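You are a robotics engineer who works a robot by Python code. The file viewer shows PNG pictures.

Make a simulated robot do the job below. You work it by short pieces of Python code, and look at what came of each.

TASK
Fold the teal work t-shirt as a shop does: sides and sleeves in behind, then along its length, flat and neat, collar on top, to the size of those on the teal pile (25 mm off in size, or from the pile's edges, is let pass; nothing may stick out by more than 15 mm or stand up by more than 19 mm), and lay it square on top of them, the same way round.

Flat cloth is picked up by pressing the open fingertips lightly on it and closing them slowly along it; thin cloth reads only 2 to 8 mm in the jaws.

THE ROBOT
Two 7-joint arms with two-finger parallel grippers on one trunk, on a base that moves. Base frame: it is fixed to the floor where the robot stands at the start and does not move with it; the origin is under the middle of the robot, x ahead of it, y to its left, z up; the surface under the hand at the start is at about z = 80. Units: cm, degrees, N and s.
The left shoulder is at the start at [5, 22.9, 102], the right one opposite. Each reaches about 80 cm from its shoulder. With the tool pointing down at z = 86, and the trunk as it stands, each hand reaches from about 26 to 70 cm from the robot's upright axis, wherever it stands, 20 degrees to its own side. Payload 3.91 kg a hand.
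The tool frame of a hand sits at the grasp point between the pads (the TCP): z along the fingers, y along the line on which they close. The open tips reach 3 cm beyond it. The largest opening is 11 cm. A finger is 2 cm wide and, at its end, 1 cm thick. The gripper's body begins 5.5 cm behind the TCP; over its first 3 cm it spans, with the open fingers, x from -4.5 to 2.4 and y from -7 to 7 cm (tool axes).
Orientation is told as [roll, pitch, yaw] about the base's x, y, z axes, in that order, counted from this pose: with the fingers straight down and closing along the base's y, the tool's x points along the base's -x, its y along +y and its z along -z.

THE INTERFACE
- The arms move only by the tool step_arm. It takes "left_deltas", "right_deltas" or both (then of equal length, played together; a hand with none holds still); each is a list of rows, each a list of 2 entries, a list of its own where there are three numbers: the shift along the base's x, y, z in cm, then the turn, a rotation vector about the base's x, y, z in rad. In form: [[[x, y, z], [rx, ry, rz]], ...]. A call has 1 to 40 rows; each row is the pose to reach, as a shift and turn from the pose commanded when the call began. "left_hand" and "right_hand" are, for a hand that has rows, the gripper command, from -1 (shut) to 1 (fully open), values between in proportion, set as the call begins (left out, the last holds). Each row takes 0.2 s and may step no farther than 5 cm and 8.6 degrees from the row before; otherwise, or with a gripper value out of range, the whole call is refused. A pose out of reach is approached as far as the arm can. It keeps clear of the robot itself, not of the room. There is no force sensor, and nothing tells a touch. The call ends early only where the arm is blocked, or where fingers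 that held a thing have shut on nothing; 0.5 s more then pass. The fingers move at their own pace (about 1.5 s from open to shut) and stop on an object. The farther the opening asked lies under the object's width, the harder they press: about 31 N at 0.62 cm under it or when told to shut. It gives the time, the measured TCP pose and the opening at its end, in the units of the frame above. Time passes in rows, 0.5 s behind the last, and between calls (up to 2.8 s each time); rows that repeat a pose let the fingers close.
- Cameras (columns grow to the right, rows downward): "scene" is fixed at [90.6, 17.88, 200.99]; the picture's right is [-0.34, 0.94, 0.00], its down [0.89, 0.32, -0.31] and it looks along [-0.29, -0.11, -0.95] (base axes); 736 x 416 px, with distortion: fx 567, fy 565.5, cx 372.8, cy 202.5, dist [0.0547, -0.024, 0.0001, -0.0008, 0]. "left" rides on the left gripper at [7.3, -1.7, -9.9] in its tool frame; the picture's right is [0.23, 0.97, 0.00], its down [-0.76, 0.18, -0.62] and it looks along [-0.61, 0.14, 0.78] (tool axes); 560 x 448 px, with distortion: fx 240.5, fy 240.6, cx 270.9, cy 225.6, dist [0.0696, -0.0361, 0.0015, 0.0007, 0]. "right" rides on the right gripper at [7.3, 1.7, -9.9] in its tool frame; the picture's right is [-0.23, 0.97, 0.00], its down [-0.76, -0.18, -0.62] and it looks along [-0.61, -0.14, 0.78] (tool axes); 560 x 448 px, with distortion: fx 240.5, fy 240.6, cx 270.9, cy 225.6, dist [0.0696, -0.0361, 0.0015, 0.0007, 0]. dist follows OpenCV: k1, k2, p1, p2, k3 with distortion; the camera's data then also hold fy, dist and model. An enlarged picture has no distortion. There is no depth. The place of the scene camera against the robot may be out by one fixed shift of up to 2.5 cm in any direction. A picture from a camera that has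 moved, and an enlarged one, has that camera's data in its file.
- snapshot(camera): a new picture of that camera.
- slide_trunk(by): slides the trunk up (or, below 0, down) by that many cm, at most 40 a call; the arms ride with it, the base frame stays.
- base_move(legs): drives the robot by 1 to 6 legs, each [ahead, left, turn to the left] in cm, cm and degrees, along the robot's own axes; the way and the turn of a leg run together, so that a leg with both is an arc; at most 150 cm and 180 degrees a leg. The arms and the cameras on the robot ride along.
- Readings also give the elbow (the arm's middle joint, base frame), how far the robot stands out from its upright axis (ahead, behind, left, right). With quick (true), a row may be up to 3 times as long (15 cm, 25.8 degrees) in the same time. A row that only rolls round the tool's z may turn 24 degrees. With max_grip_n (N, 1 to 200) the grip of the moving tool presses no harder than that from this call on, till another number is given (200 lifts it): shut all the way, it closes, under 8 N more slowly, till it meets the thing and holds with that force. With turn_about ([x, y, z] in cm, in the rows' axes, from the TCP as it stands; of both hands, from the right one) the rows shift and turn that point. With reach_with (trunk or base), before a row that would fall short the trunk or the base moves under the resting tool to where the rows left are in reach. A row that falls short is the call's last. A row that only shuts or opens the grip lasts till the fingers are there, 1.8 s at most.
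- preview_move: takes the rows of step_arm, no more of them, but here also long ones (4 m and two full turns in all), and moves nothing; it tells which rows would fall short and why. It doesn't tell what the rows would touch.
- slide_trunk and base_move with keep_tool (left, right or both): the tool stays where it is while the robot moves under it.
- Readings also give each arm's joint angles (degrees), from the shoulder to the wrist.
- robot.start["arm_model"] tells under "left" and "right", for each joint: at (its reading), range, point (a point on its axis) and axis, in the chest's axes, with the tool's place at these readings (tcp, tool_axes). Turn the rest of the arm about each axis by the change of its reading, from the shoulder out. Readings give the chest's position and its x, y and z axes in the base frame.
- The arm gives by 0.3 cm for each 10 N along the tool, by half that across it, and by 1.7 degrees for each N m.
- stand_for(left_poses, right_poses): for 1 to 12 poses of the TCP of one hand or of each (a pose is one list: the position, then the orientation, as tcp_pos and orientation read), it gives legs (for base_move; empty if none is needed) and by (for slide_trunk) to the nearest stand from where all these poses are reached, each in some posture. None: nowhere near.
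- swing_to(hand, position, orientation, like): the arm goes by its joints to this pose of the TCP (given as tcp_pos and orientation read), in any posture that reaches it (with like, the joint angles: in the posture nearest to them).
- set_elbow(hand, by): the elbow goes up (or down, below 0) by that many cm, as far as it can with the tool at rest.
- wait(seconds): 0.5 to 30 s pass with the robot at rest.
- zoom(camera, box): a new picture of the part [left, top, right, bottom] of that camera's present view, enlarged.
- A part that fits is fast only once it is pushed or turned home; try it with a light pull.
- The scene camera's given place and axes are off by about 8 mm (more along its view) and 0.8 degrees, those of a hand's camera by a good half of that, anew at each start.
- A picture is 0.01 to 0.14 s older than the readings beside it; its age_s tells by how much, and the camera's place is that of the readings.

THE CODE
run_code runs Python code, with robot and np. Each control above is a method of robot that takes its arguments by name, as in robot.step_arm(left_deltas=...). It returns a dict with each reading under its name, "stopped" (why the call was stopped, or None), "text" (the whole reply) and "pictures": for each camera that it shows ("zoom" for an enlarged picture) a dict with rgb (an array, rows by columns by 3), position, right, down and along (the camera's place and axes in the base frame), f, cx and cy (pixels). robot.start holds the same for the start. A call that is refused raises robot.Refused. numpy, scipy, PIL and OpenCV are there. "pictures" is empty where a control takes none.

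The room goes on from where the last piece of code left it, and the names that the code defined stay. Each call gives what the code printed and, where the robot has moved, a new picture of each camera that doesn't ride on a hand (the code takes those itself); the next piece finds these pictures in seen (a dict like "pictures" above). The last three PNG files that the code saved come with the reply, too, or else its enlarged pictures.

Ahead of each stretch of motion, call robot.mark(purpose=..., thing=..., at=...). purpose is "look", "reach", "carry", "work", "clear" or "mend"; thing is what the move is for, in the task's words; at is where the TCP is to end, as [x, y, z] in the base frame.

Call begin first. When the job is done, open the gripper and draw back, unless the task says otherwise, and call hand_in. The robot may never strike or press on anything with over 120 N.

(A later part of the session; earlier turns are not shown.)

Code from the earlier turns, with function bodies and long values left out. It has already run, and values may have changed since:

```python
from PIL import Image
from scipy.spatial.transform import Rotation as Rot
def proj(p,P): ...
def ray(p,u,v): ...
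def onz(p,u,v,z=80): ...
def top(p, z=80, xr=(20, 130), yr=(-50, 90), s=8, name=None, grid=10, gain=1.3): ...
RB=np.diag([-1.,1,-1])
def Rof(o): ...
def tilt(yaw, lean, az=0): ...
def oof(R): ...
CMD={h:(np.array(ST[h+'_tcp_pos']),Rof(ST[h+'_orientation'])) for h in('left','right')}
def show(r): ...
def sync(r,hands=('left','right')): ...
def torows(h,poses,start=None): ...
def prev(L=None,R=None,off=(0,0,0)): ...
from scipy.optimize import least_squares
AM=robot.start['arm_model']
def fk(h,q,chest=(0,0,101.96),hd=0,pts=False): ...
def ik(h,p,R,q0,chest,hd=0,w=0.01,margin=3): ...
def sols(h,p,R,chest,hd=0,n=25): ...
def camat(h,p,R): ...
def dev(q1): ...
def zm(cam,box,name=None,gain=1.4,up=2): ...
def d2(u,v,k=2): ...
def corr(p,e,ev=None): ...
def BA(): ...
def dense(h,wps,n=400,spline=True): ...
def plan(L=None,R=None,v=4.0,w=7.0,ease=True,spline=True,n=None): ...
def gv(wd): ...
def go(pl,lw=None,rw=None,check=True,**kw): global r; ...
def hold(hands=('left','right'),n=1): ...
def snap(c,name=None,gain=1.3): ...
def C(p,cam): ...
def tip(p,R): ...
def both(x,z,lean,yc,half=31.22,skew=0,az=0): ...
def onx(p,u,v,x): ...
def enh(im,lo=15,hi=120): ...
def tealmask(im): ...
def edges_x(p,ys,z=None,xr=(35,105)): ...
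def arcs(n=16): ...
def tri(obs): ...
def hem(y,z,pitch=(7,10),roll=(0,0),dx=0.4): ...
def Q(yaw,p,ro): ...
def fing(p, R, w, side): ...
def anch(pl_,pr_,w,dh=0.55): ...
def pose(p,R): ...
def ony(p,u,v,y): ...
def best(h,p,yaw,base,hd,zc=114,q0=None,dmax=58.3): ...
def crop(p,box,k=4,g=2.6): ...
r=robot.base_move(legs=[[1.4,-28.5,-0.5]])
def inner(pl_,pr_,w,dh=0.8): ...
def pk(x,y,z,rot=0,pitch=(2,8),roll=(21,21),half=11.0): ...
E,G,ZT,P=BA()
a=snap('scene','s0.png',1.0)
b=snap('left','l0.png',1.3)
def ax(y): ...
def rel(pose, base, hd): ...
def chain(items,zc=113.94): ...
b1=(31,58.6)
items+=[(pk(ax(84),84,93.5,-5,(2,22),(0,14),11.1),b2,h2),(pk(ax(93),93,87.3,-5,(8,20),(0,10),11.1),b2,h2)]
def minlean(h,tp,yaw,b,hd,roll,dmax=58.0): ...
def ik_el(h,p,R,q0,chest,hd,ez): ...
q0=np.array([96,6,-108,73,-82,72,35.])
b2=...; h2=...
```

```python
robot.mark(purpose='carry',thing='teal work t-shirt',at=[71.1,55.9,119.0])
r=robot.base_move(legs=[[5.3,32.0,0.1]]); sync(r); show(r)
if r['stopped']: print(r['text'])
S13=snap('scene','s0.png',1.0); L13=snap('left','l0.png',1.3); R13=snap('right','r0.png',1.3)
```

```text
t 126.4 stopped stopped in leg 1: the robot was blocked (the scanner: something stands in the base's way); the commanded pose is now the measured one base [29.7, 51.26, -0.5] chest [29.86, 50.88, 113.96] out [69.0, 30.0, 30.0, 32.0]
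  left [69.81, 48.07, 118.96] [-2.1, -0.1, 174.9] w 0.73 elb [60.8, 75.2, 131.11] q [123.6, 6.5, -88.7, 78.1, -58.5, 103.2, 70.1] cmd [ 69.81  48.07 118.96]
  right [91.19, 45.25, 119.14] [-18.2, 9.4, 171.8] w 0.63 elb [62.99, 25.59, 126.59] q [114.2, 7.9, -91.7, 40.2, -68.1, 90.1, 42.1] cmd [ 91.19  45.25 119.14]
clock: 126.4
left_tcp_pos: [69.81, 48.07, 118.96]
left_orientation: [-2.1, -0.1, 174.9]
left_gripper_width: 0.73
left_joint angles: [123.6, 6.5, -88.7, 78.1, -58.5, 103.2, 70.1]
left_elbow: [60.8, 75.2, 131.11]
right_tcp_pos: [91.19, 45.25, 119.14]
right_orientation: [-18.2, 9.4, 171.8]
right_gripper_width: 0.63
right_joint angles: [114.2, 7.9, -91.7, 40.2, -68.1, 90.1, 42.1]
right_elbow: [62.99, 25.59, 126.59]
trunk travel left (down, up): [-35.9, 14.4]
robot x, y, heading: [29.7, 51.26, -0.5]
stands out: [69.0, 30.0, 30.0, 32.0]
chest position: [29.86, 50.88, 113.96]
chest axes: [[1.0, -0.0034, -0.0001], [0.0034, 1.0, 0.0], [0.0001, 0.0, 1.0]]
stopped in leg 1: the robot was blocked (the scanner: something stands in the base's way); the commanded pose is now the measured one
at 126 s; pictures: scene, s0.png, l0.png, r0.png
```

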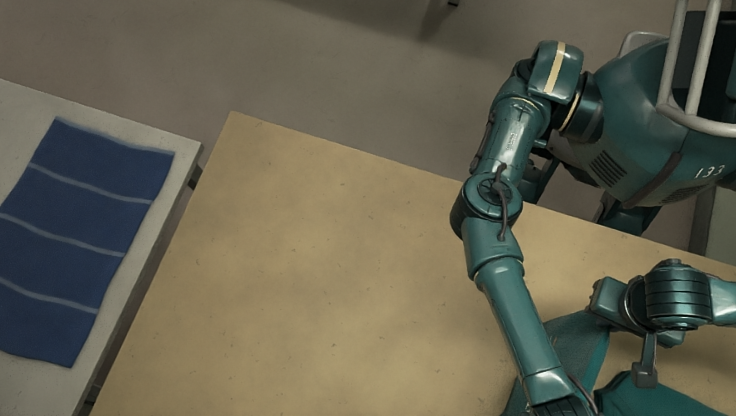

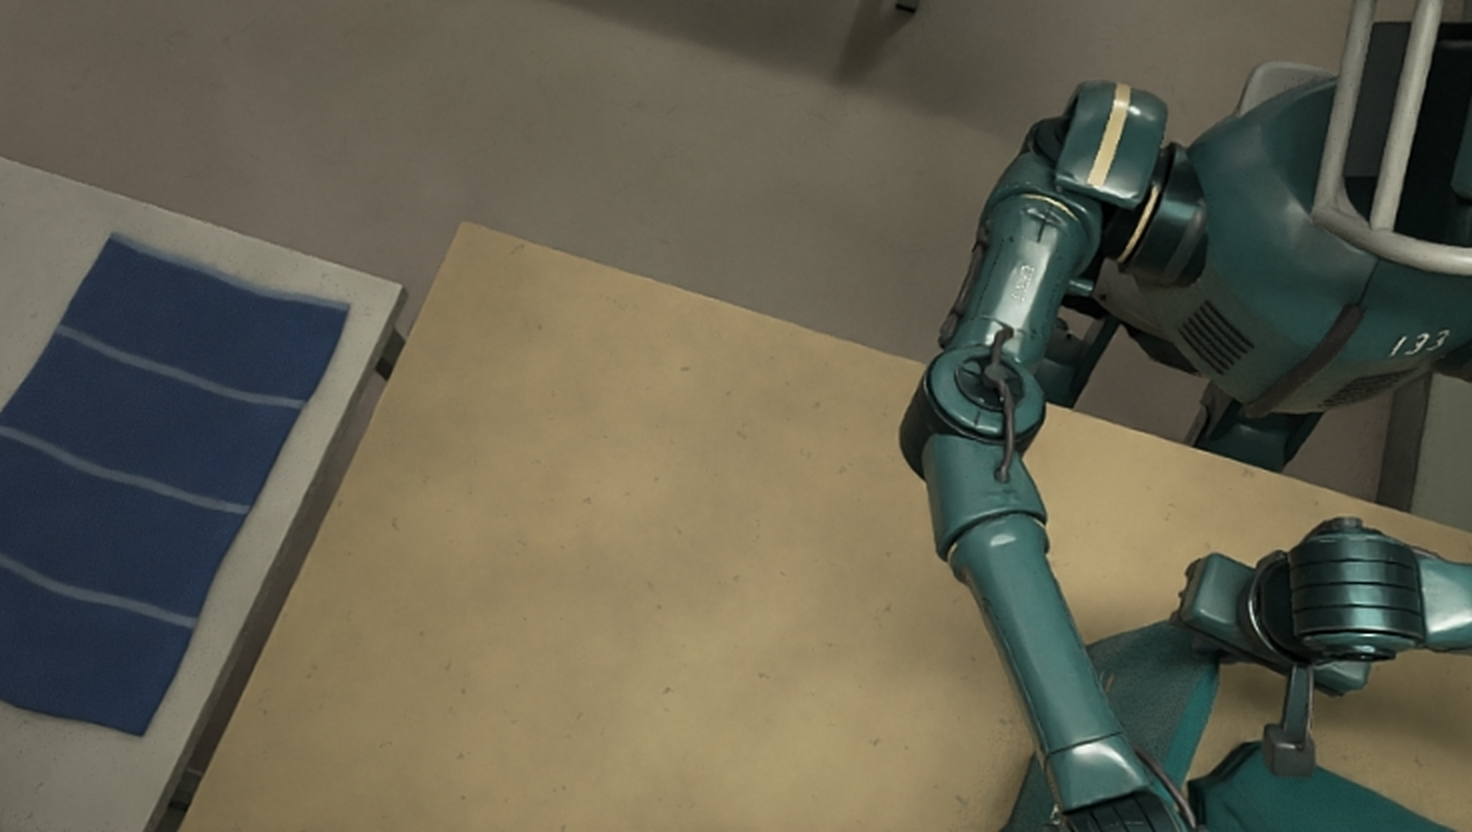

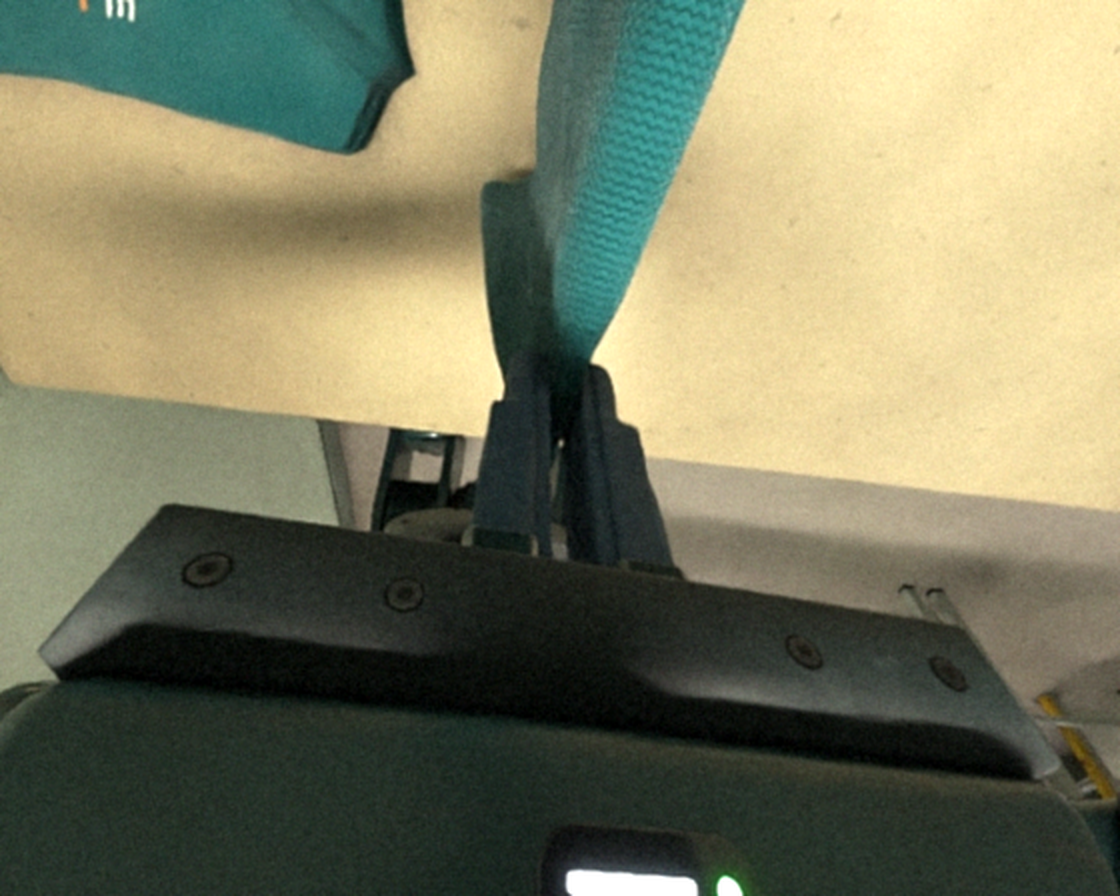

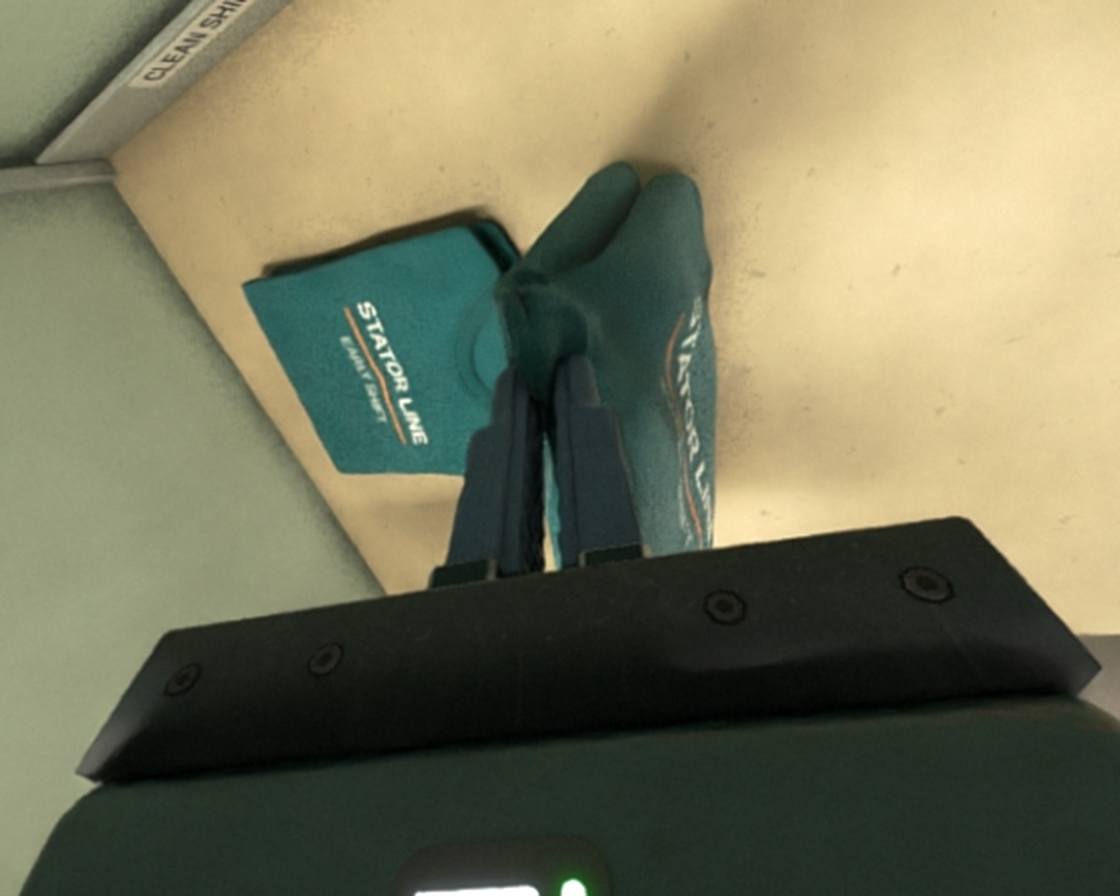

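```python
print(E)
cs=C(S13,'scene'); cl=C(L13,'left'); cr=C(R13,'right')
for nm,c,pts,z in(('scene wall foot',cs,[(1380,500),(1385,440),(1390,390)],0),('left wall foot',cl,[(338,422),(355,525)],0),('left table edge',cl,[(20,387),(330,420),(700,462),(1100,510)],80.35),('scene table edge',cs,[(465,223),(900,357),(1200,450),(1460,527)],80.35),('right wall/table',cr,[(115,180),(250,380),(385,595)],80.35)):
    print(nm,[np.round(onz(c,u/2,v/2,z),1) for u,v in pts])
Za=zm('scene',[500,110,736,290],'za.png',1.8); Zb=zm('left',[140,190,330,300],'zb.png',1.6)
```

```text
{'scene': array([ 0.90178231, -0.70728526, -0.95737548, -0.55888497,  0.07045649, -0.72070682]), 'left': array([-0.4055256 ,  0.11533684,  0.05508563, -0.31775432,  0.02208755, -0.21833672]), 'right': array([-0.26781345, -0.01868291, -0.00393361, -0.2433657 , -0.07871932,  0.0023177 ])}
scene wall foot [array([  5.9, 110.5,   0. ]), array([ -5.6, 109.2,   0. ]), array([-15.6, 108.2,   0. ])]
left wall foot [array([-24.6, 107.7,   0. ]), array([-74.7, 106.9,   0. ])]
left table edge [array([ 37.5, 108.3,  80.4]), array([38.9, 72.2, 80.4]), array([40.3, 25.2, 80.4]), array([ 41.6, -27.4,  80.4])]
scene table edge [array([ 43.8, -33.3,  80.4]), array([41.8, 20.1, 80.4]), array([40.6, 54.6, 80.4]), array([39.3, 82.4, 80.4])]
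right wall/table [array([115.3, 112.8,  80.4]), array([ 87.4, 111.2,  80.4]), array([ 42.4, 110.9,  80.4])]
at 126 s; pictures: za.png, zb.png
```

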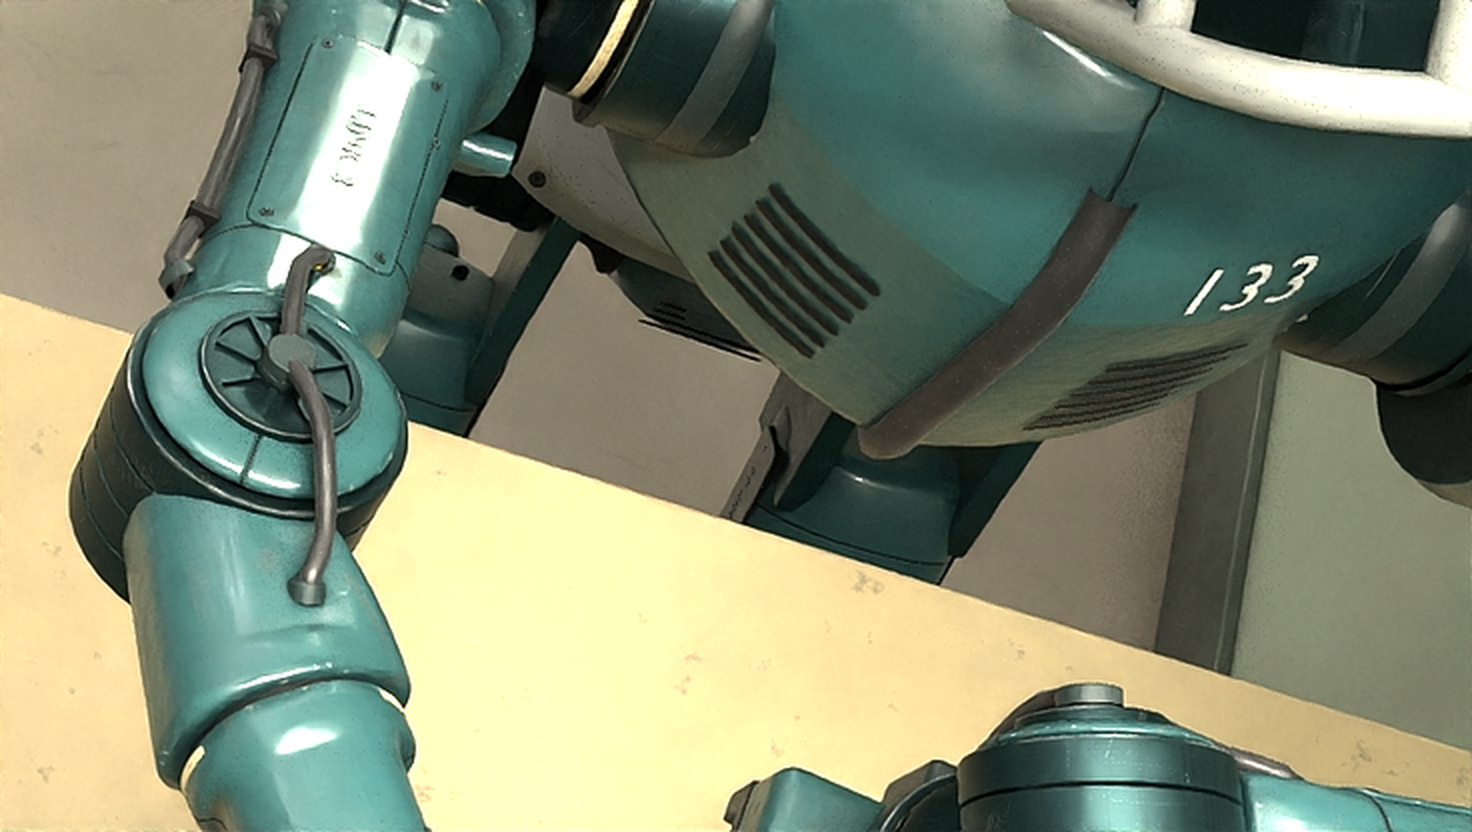

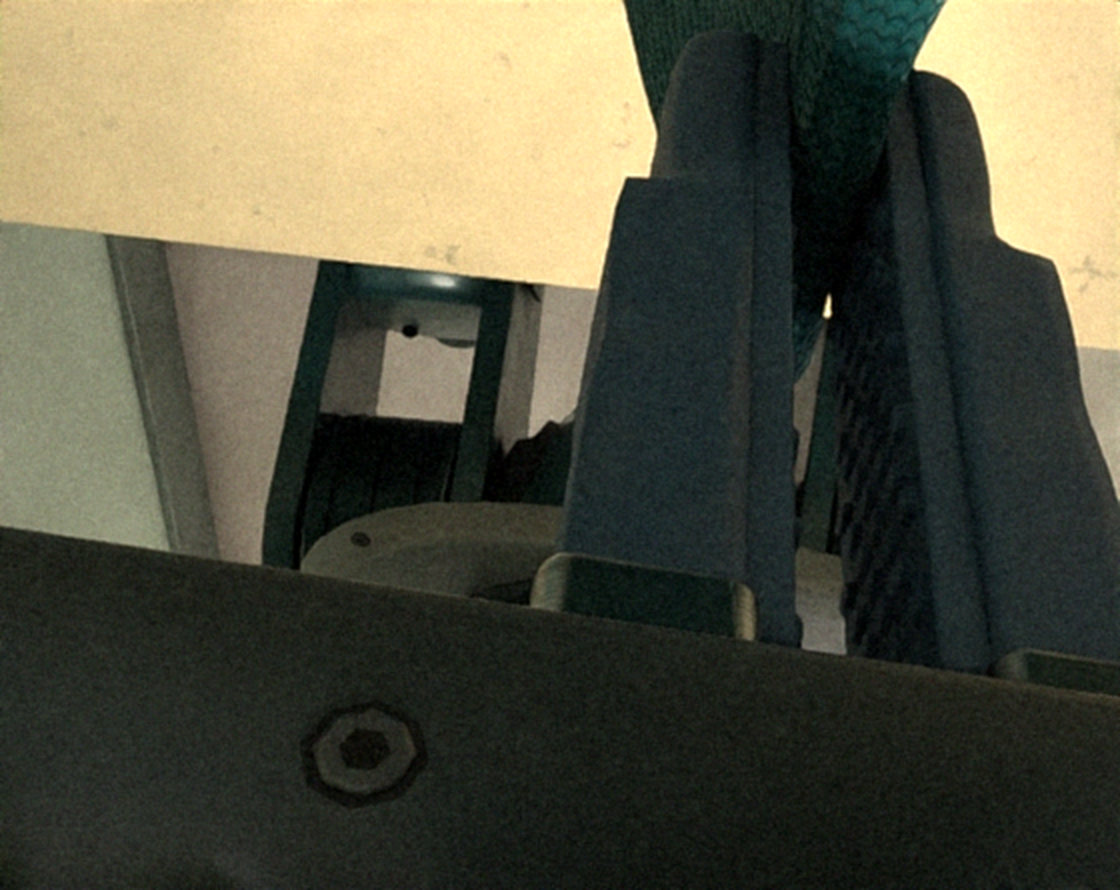

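```python
def rd(pose):
    p,R=pose; return [*map(float,np.round(p,2)),*map(float,np.round(R.as_euler('xyz',degrees=True),1))]
print(rd(CMD['left']),r['left_orientation'])
for nm,pss in(('end',[pk(ax(93),93,87.3,-5,(4,22),(0,12),11.1)]),('mid',[pk(ax(76),76,99.5,-5,(0,24),(0,20),11.1)]),('mid+end',[pk(ax(76),76,99.5,-5,(0,24),(0,20),11.1),pk(ax(93),93,87.3,-5,(4,22),(0,12),11.1)]),('end vertical',[pk(ax(93),93,87.3,-5,(0,5),(0,0),11.1)])):
    s=robot.stand_for(left_poses=[rd(p[0]) for p in pss],right_poses=[rd(p[1]) for p in pss]); print(nm,s['text'])
ps=robot.start['pictures']; print(ps.keys())
im=np.hstack([np.clip(ps[c]['rgb']*1.4,0,255).astype(np.uint8) for c in('left','right')]); Image.fromarray(im).resize((1680,672),Image.LANCZOS).save('st.png')
Image.fromarray(np.clip(ps['scene']['rgb']*1.4,0,255).astype(np.uint8)).resize((1472,832),Image.LANCZOS).save('st2.png')
```

```text
[69.81, 48.07, 118.96, -2.1, -0.1, 174.9] [-2.1, -0.1, 174.9]
end legs: None
by: None
mid legs: [[-7.5, 15.0, 0.0], [0.0, 0.0, 15.0]]
by: 0.0
mid+end legs: None
by: None
end vertical legs: None
by: None
dict_keys(['scene', 'right', 'left'])
at 126 s; pictures: scene, st.png, st2.png
```

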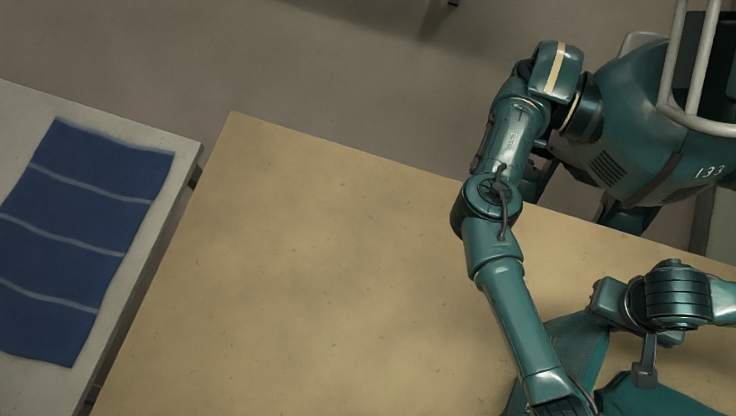

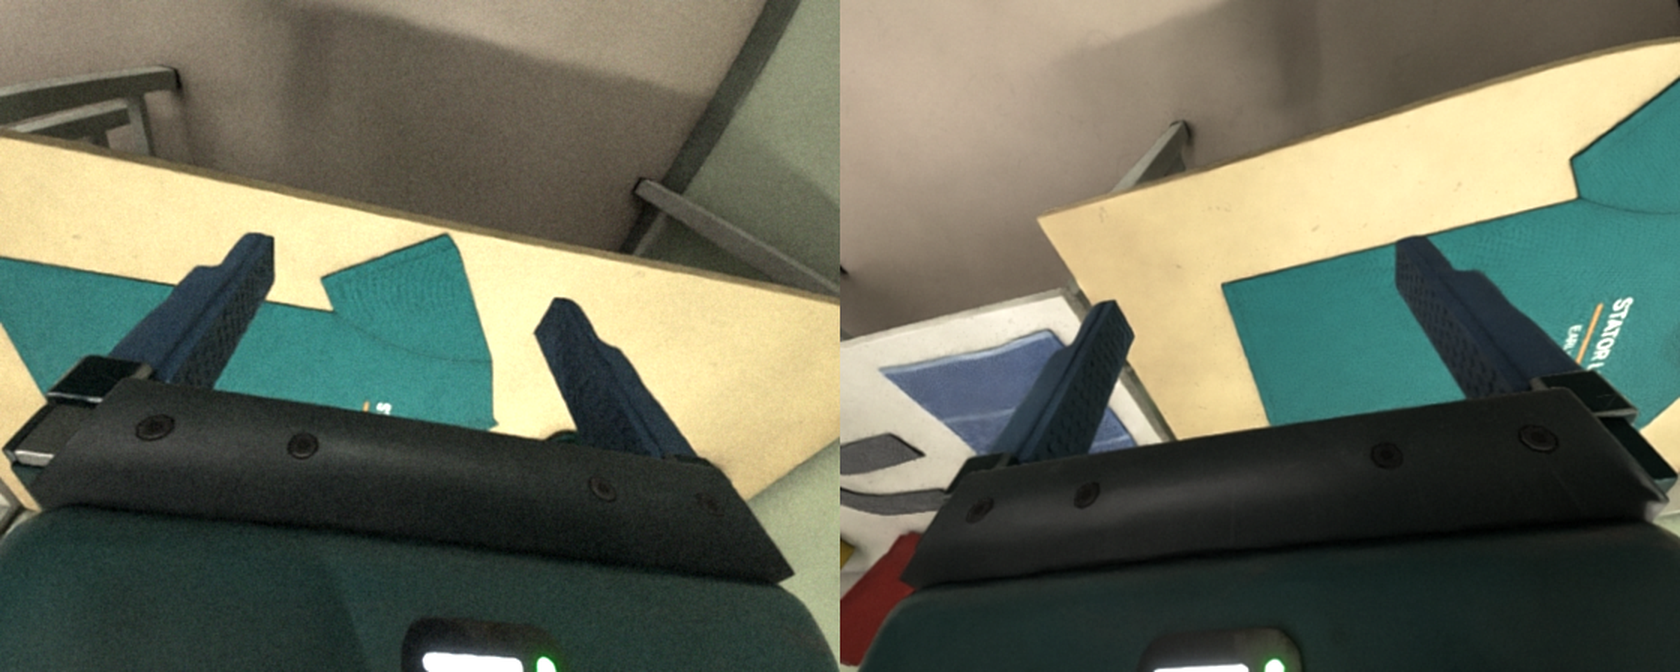

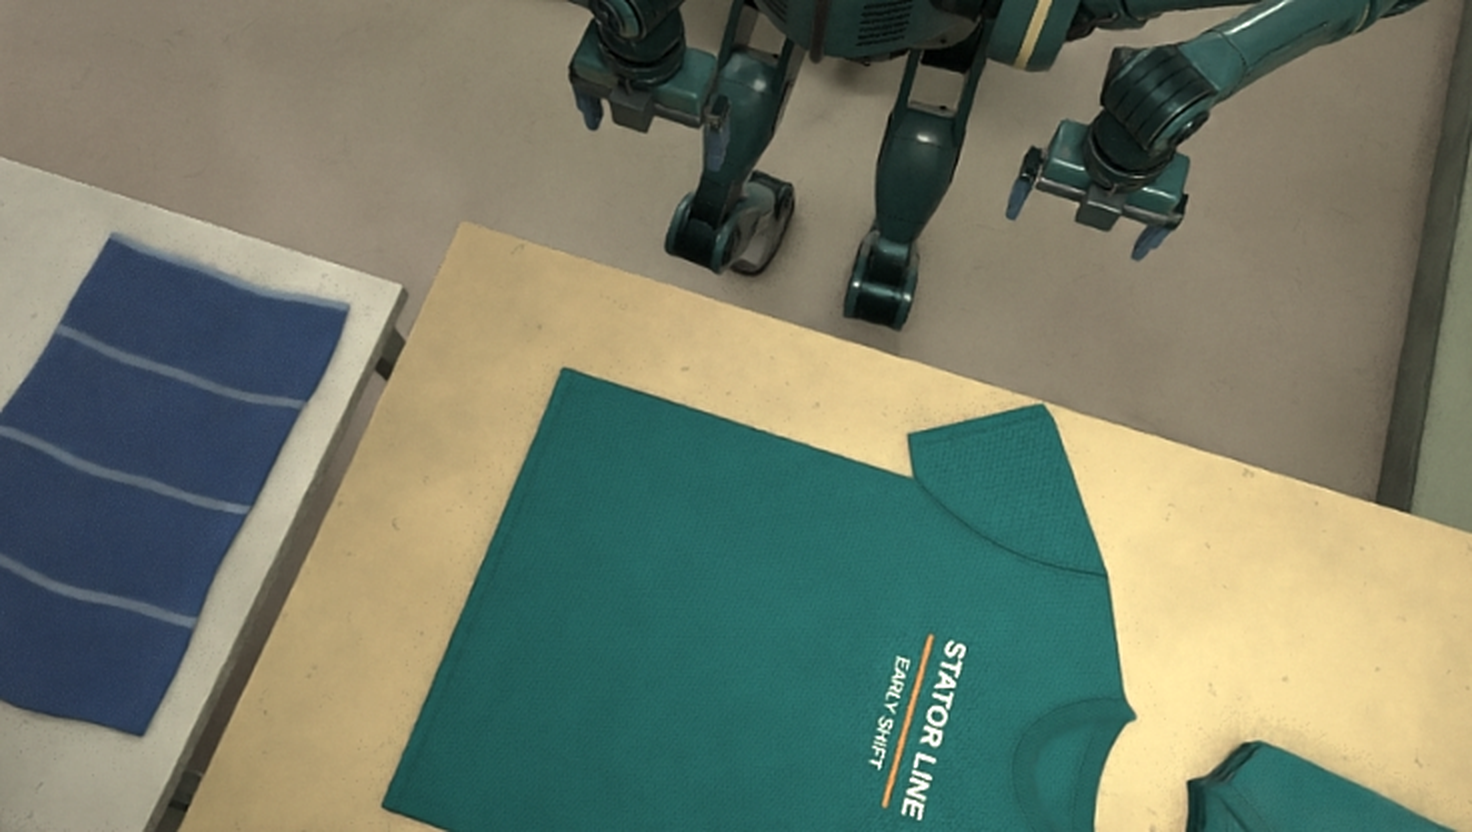

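```python
def shifted(c,chest):
    c=dict(c); c['position']=np.array(c['position'])-[chest[0],chest[1],0]; return c
A0=shifted(C(a,'scene'),(25.71,26.75)); A1=shifted(C(Za,'scene'),(29.86,50.88)); B1=shifted(C(Zb,'left'),(29.86,50.88)); B0=shifted(C(b,'left'),(25.71,26.75))
print('right bolt',tri([(A0,(894,247)),(A1,(461,272))]))
print('left bolt',tri([(A0,(1066,303)),(B1,(410,330))]))
crop0=np.clip(a['rgb'][100:200,390:600]*2.2,0,255).astype(np.uint8); Image.fromarray(crop0).resize((1470,700),Image.BICUBIC).save('c0.png')
b0=np.array(r['robot x, y, heading'])
for nm,pl_,pr_,rl,rr in[('a',10,25,0,15),('b',15,30,0,20),('c',15,30,10,25),('d',20,35,10,25),('e',20,35,20,35),('f',25,40,0,10)]:
    p=pk(ax(93),93,87.3,-5,(pl_,pr_),(rl,rr),11.1)
    s=robot.stand_for(left_poses=[rd(p[0])],right_poses=[rd(p[1])]); print(nm,pl_,pr_,rl,rr,s['text'].replace('\n',' '))
p=pk(ax(93),93,87.3,-5,(5,24),(0,12),11.1)
print('right only',robot.stand_for(right_poses=[rd(p[1])])['text'].replace('\n',' '))
print('left only',robot.stand_for(left_poses=[rd(p[0])])['text'].replace('\n',' '))
for pr_,rr in((0,0),(10,0),(10,10),(20,0),(30,0),(15,15)):
    p=pk(ax(93),93,87.3,-5,(5,pr_),(0,rr),11.1); print('right only',pr_,rr,robot.stand_for(right_poses=[rd(p[1])])['text'].replace('\n',' '))
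```

```text
right bolt (array([ -1.53, -11.96,  71.03]), [0.02, 0.02])
left bolt (array([-0.46, 11.08, 73.02]), [0.91, 0.91])
a 10 25 0 15 legs: None by: None
b 15 30 0 20 legs: None by: None
c 15 30 10 25 legs: None by: None
d 20 35 10 25 legs: None by: None
e 20 35 20 35 legs: None by: None
f 25 40 0 10 legs: None by: None
right only legs: [[-15.0, 22.5, 0.0], [0.0, 0.0, 90.0]] by: 0.0
left only legs: [] by: 0.0
right only 0 0 legs: None by: None
right only 10 0 legs: [[-15.0, 22.5, 0.0], [0.0, 0.0, 90.0]] by: 0.0
right only 10 10 legs: [[-7.5, 0.0, 0.0], [0.0, 0.0, 90.0]] by: 0.0
right only 20 0 legs: [[-15.0, 22.5, 0.0], [0.0, 0.0, 90.0]] by: 0.0
right only 30 0 legs: [[-15.0, 22.5, 0.0], [0.0, 0.0, 90.0]] by: 0.0
right only 15 15 legs: [[-7.5, 0.0, 0.0], [0.0, 0.0, 90.0]] by: 0.0
at 126 s; pictures: scene, c0.png
```

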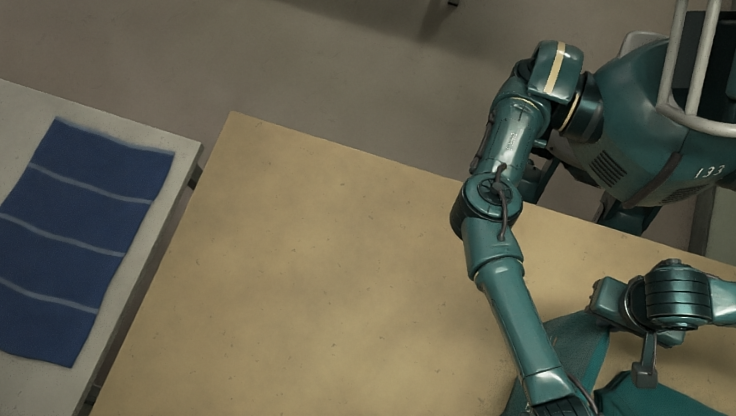

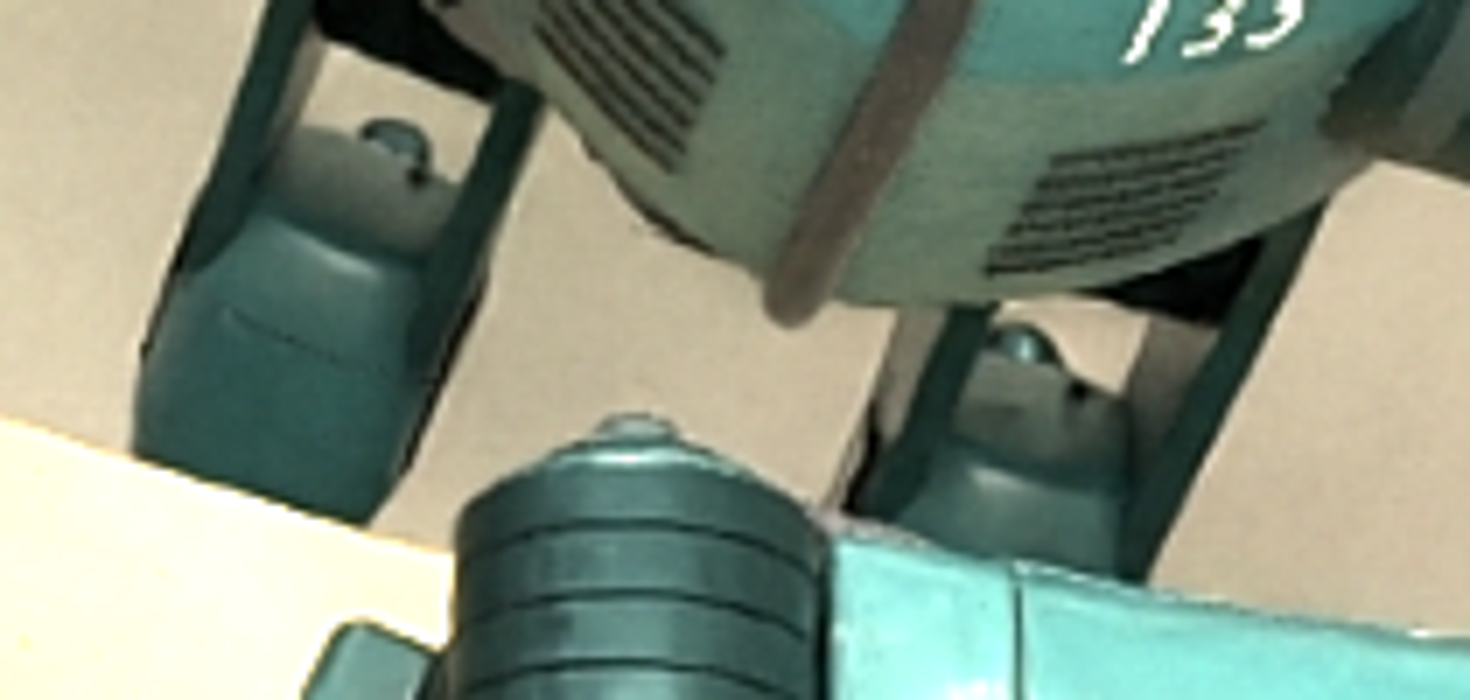

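```python
robot.mark(purpose='carry',thing='teal work t-shirt',at=[68.5,57.2,119.0])
r=robot.base_move(legs=[[-1.4,9.0,0.0]]); sync(r); show(r)
if r['stopped']: print(r['text'])
S14=snap('scene','s0.png',1.3); L14=snap('left','l0.png',1.3); R14=snap('right','r0.png',1.3)
tp={h:CMD[h][0]+3*CMD[h][1].apply([0,0,-1]) for h in CMD}; print(tp,(tp['left']+tp['right'])/2)
```

```text
t 128.0 stopped None base [28.63, 59.45, -0.3] chest [28.51, 59.62, 113.95] out [69.0, 30.0, 30.0, 32.0]
  left [68.46, 56.86, 118.95] [-2.2, -0.2, 175.0] w 0.73 elb [59.39, 84.01, 131.09] q [123.6, 6.5, -88.7, 78.1, -58.5, 103.2, 70.1] cmd [ 68.46  56.86 118.95]
  right [89.86, 54.07, 119.12] [-18.3, 9.4, 171.9] w 0.63 elb [61.69, 34.42, 126.61] q [114.2, 8.0, -91.7, 40.2, -68.1, 90.1, 42.1] cmd [ 89.86  54.07 119.12]
{'left': array([ 68.45961274,  56.97563721, 115.95222951]), 'right': array([ 90.45328229,  54.93703298, 116.30996976])} [ 79.45644751  55.9563351  116.13109964]
at 129 s; pictures: scene, s0.png, l0.png, r0.png
```

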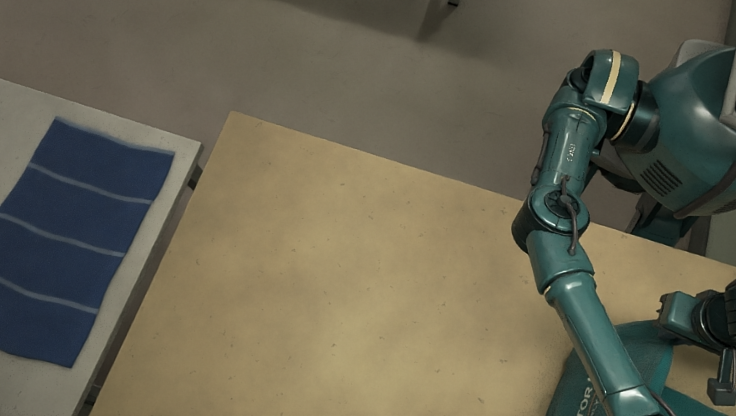

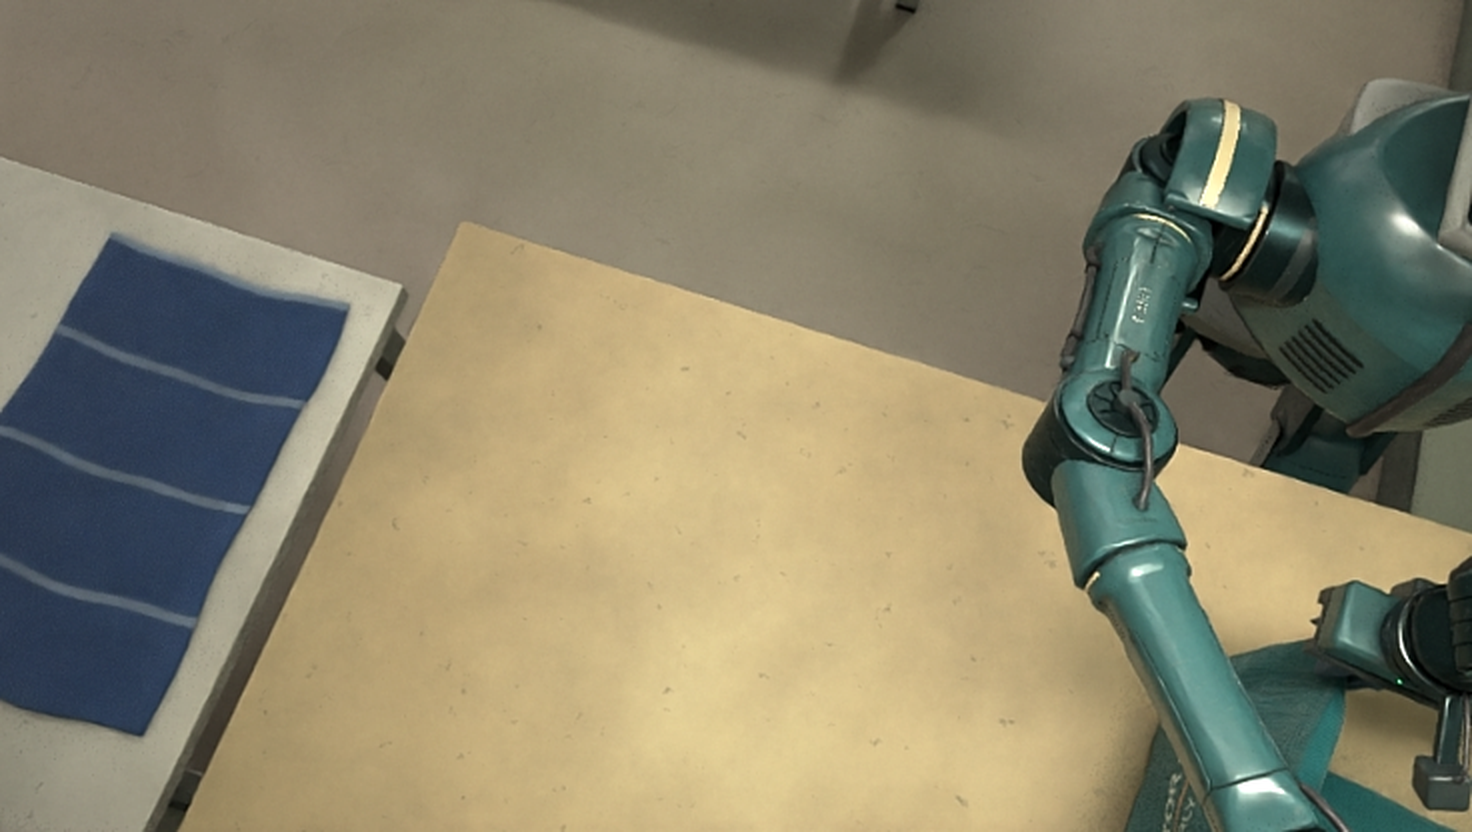

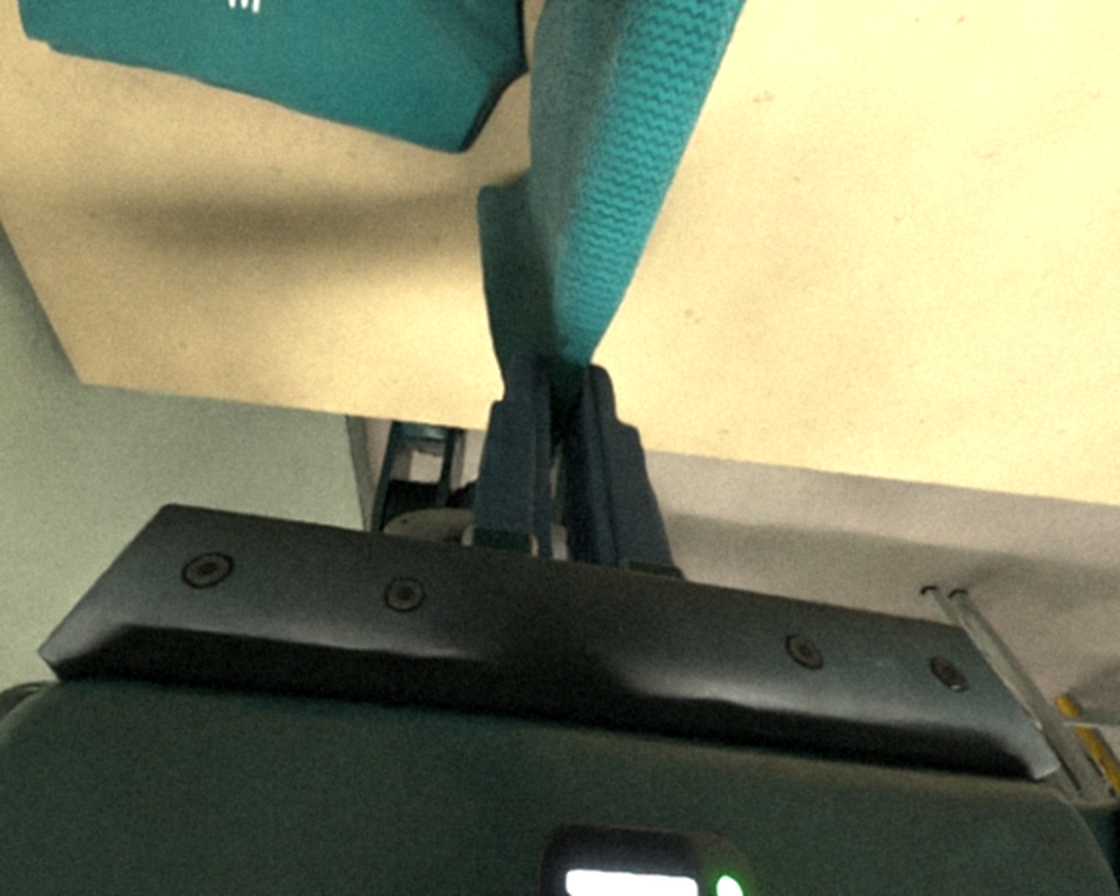

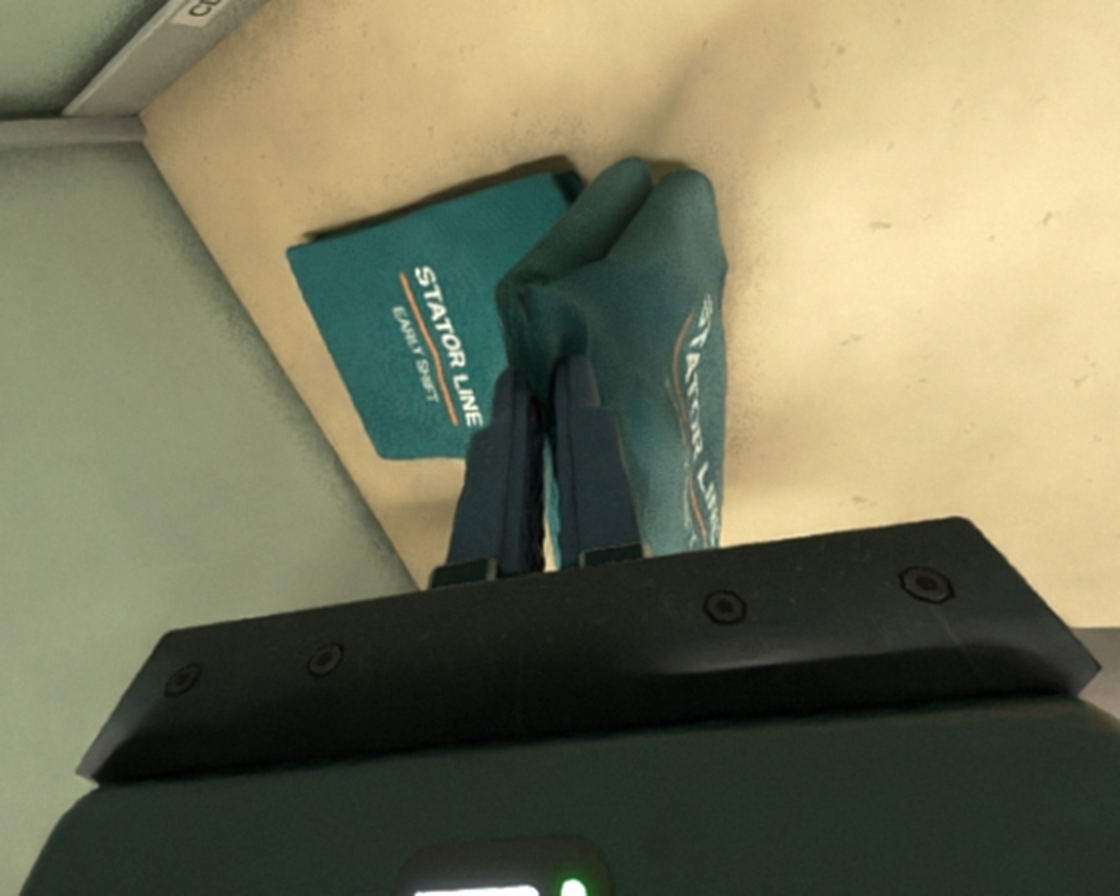

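```python
cl=C(L14,'left'); cr=C(R14,'right'); cl3=C(L13,'left'); cr3=C(R13,'right'); cr0=C(c,'right') if isinstance(c,dict) and 'rgb' in c else None
def oz(c,u,v,z=85.8): return onz(c,*d2(u,v),z).round(1)
print('L near collar',oz(cl,460,152),oz(cl3,345,153),'neck',oz(cl,526,69),oz(cl3,413,72),'near fold',oz(cl,24,35))
print('R far fold',oz(cr,287,250),oz(cr3,243,284),'near fold',oz(cr,379,457),oz(cr3,338,472),'far collar',oz(cr,553,174),oz(cr3,466,226))
print('tri near fold',tri([(cl,(24,35)),(cr,(379,457)),(cr3,(338,472))]))
print('flap corner at z 87',oz(cl,482,188,87),'crease',oz(cl,527,178,87))
W=[pk(81.9,57.3,113.6,-5,(-3,13),(2,18),11.1),pk(ax(61),61,110.3,-5,(-3,18),(2,19),11.1),pk(ax(67),67,106,-5,(-2,24),(2,21),11.1),pk(ax(73),73,101.8,-5,(0,27),(2,25),11.1)]
pl=plan(L=[w[0] for w in W],R=[w[1] for w in W],v=2.0,w=5)
print(len(pl['left']),robot.preview_move(**{h+'_deltas':torows(h,o) for h,o in pl.items()})['text'])
b1=(28.51,59.62); b2=(25.3,73); h2=22
items=[(w,b1,-0.3) for w in W]+[(W[-1],np.array(b1)*(1-f)+np.array(b2)*f,h2*f) for f in(.5,1)]+[(pk(ax(83),83,94.5,-5,(0,25),(8,20),11.1),b2,h2),(pk(ax(92),92,88.2,-5,(2,25),(15,17),11.1),b2,h2)]
chain(items)
```

```text
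L near collar [69.2 65.1 85.8] [69.2 65.  85.8] neck [74.8 60.7 85.8] [74.8 59.7 85.8] near fold [72.2 96.1 85.8]
R far fold [99.2 94.8 85.8] [99.2 94.7 85.8] near fold [73.3 97.5 85.8] [73.1 97.4 85.8] far collar [97.  63.9 85.8] [97.  64.2 85.8]
tri near fold (array([72.56, 98.11, 84.78]), [0.93, 0.5, 0.45])
flap corner at z 87 [67.3 63.2 87. ] crease [68.5 59.8 87. ]
14 every row is in reach
b [28.5 59.6]  -0.3 | l [ 71.  58. 116.] e 0.0 0.0 q [120   8 -91  76 -60 103  66] elb [ 61.  85. 129.] | r [ 92.  55. 117.] e 0.0 0.0 q [111   4 -93  36 -70  85  40] elb [ 62.  36. 125.] 
b [28.5 59.6]  -0.3 | l [ 72.  62. 113.] e 0.0 0.0 q [117  15 -93  84 -63 100  65] elb [ 61.  88. 128.] | r [ 93.  59. 113.] e 0.0 0.0 q [109   4 -95  43 -74  75  48] elb [ 63.  36. 124.] 
b [28.5 59.6]  -0.3 | l [ 72.  68. 109.] e 0.0 0.0 q [114  26 -96  94 -67  96  63] elb [ 60.  94. 125.] | r [ 93.  65. 109.] e 0.0 0.0 q [106  -1 -98  48 -81  64  59] elb [ 63.  39. 122.] 
b [28.5 59.6]  -0.3 | l [ 73.  74. 105.] e 0.0 0.0 q [111  37 -99 102 -74  92  59] elb [ 58.  99. 123.] | r [ 93.  71. 104.] e 0.0 0.0 q [ 101   -8 -101   43  -84   55   64] elb [ 63.  43. 119.] 
b [26.9 66.3]  11.0 | l [ 73.  74. 105.] e 0.0 0.0 q [108   9 -97  81 -73  91  54] elb [ 56.  98. 123.] | r [ 93.  71. 104.] e 0.0 0.0 q [ 105   22 -105   70  -89   53   73] elb [ 66.  41. 121.] 
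b [25.3 73. ]  22.0 | l [ 73.  74. 105.] e 0.2 0.2 q [105 -20 -92  51 -76  95  44] elb [ 52.  95. 121.] | r [ 93.  71. 104.] e 0.0 0.0 q [ 110   49 -109   86  -93   54   73] elb [ 66.  41. 121.] 
b [25.3 73. ]  22.0 | l [74. 84. 97.] e 0.0 0.0 q [  99   -8 -100   62  -82   90   42] elb [ 52. 102. 119.] | r [94. 81. 97.] e 0.0 0.0 q [ 100   29 -110   69  -94   53   76] elb [ 69.  51. 118.] 
b [25.3 73. ]  22.0 | l [74. 92. 91.] e 0.0 0.0 q [  96    0 -108   68  -91   84   41] elb [ 51. 106. 116.] | r [95. 90. 91.] e 0.0 0.0 q [  90    8 -109   42  -92   52   71] elb [ 68.  63. 113.]
at 130 s; pictures: scene
```

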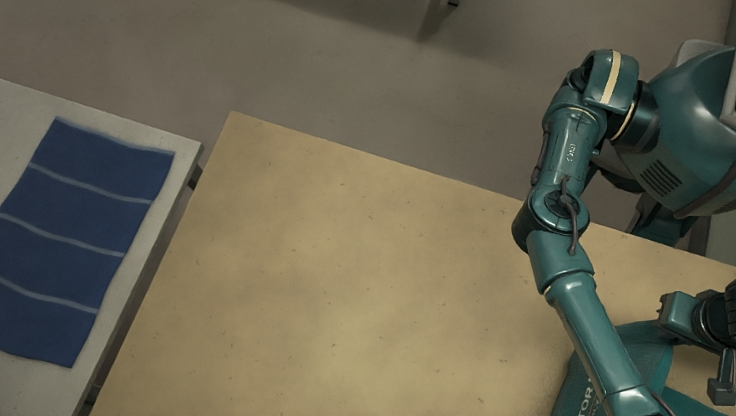

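```python
W=[pk(81.0,56.4,113.4,-5,(-3,13),(2,18),11.1),pk(81.7,60.2,110.5,-5,(-4,17),(2,19),11.1),pk(83.0,66.5,106,-5,(-3,23),(1,21),11.1),pk(84.2,73.6,101.3,-5,(0,27),(0,25),11.1)]
robot.mark(purpose='carry',thing='teal work t-shirt',at=[float(v) for v in W[-1][0][0].round(1)])
go(plan(L=[w[0] for w in W],R=[w[1] for w in W],v=1.8,w=5))
S15=snap('scene','s0.png',1.5); L15=snap('left','l0.png',1.4); R15=snap('right','r0.png',1.5)
```

```text
t 133.9 stopped None base [28.63, 59.49, -0.3] chest [28.5, 59.67, 113.95] out [69.0, 30.0, 47.0, 30.0]
  left [73.16, 74.71, 104.07] [0.2, -0.2, 175.0] w 0.73 elb [57.6, 100.51, 121.89] q [108.8, 38.9, -97.6, 102.1, -74.6, 91.2, 57.5] cmd [ 73.14  74.64 104.1 ]
  right [93.74, 71.72, 103.95] [-27.3, 24.3, 163.1] w 0.59 elb [63.2, 44.21, 118.69] q [99.7, -10.2, -99.8, 39.3, -85.0, 55.5, 62.7] cmd [ 93.8   71.56 103.92]
at 134 s; pictures: scene, s0.png, l0.png, r0.png
```

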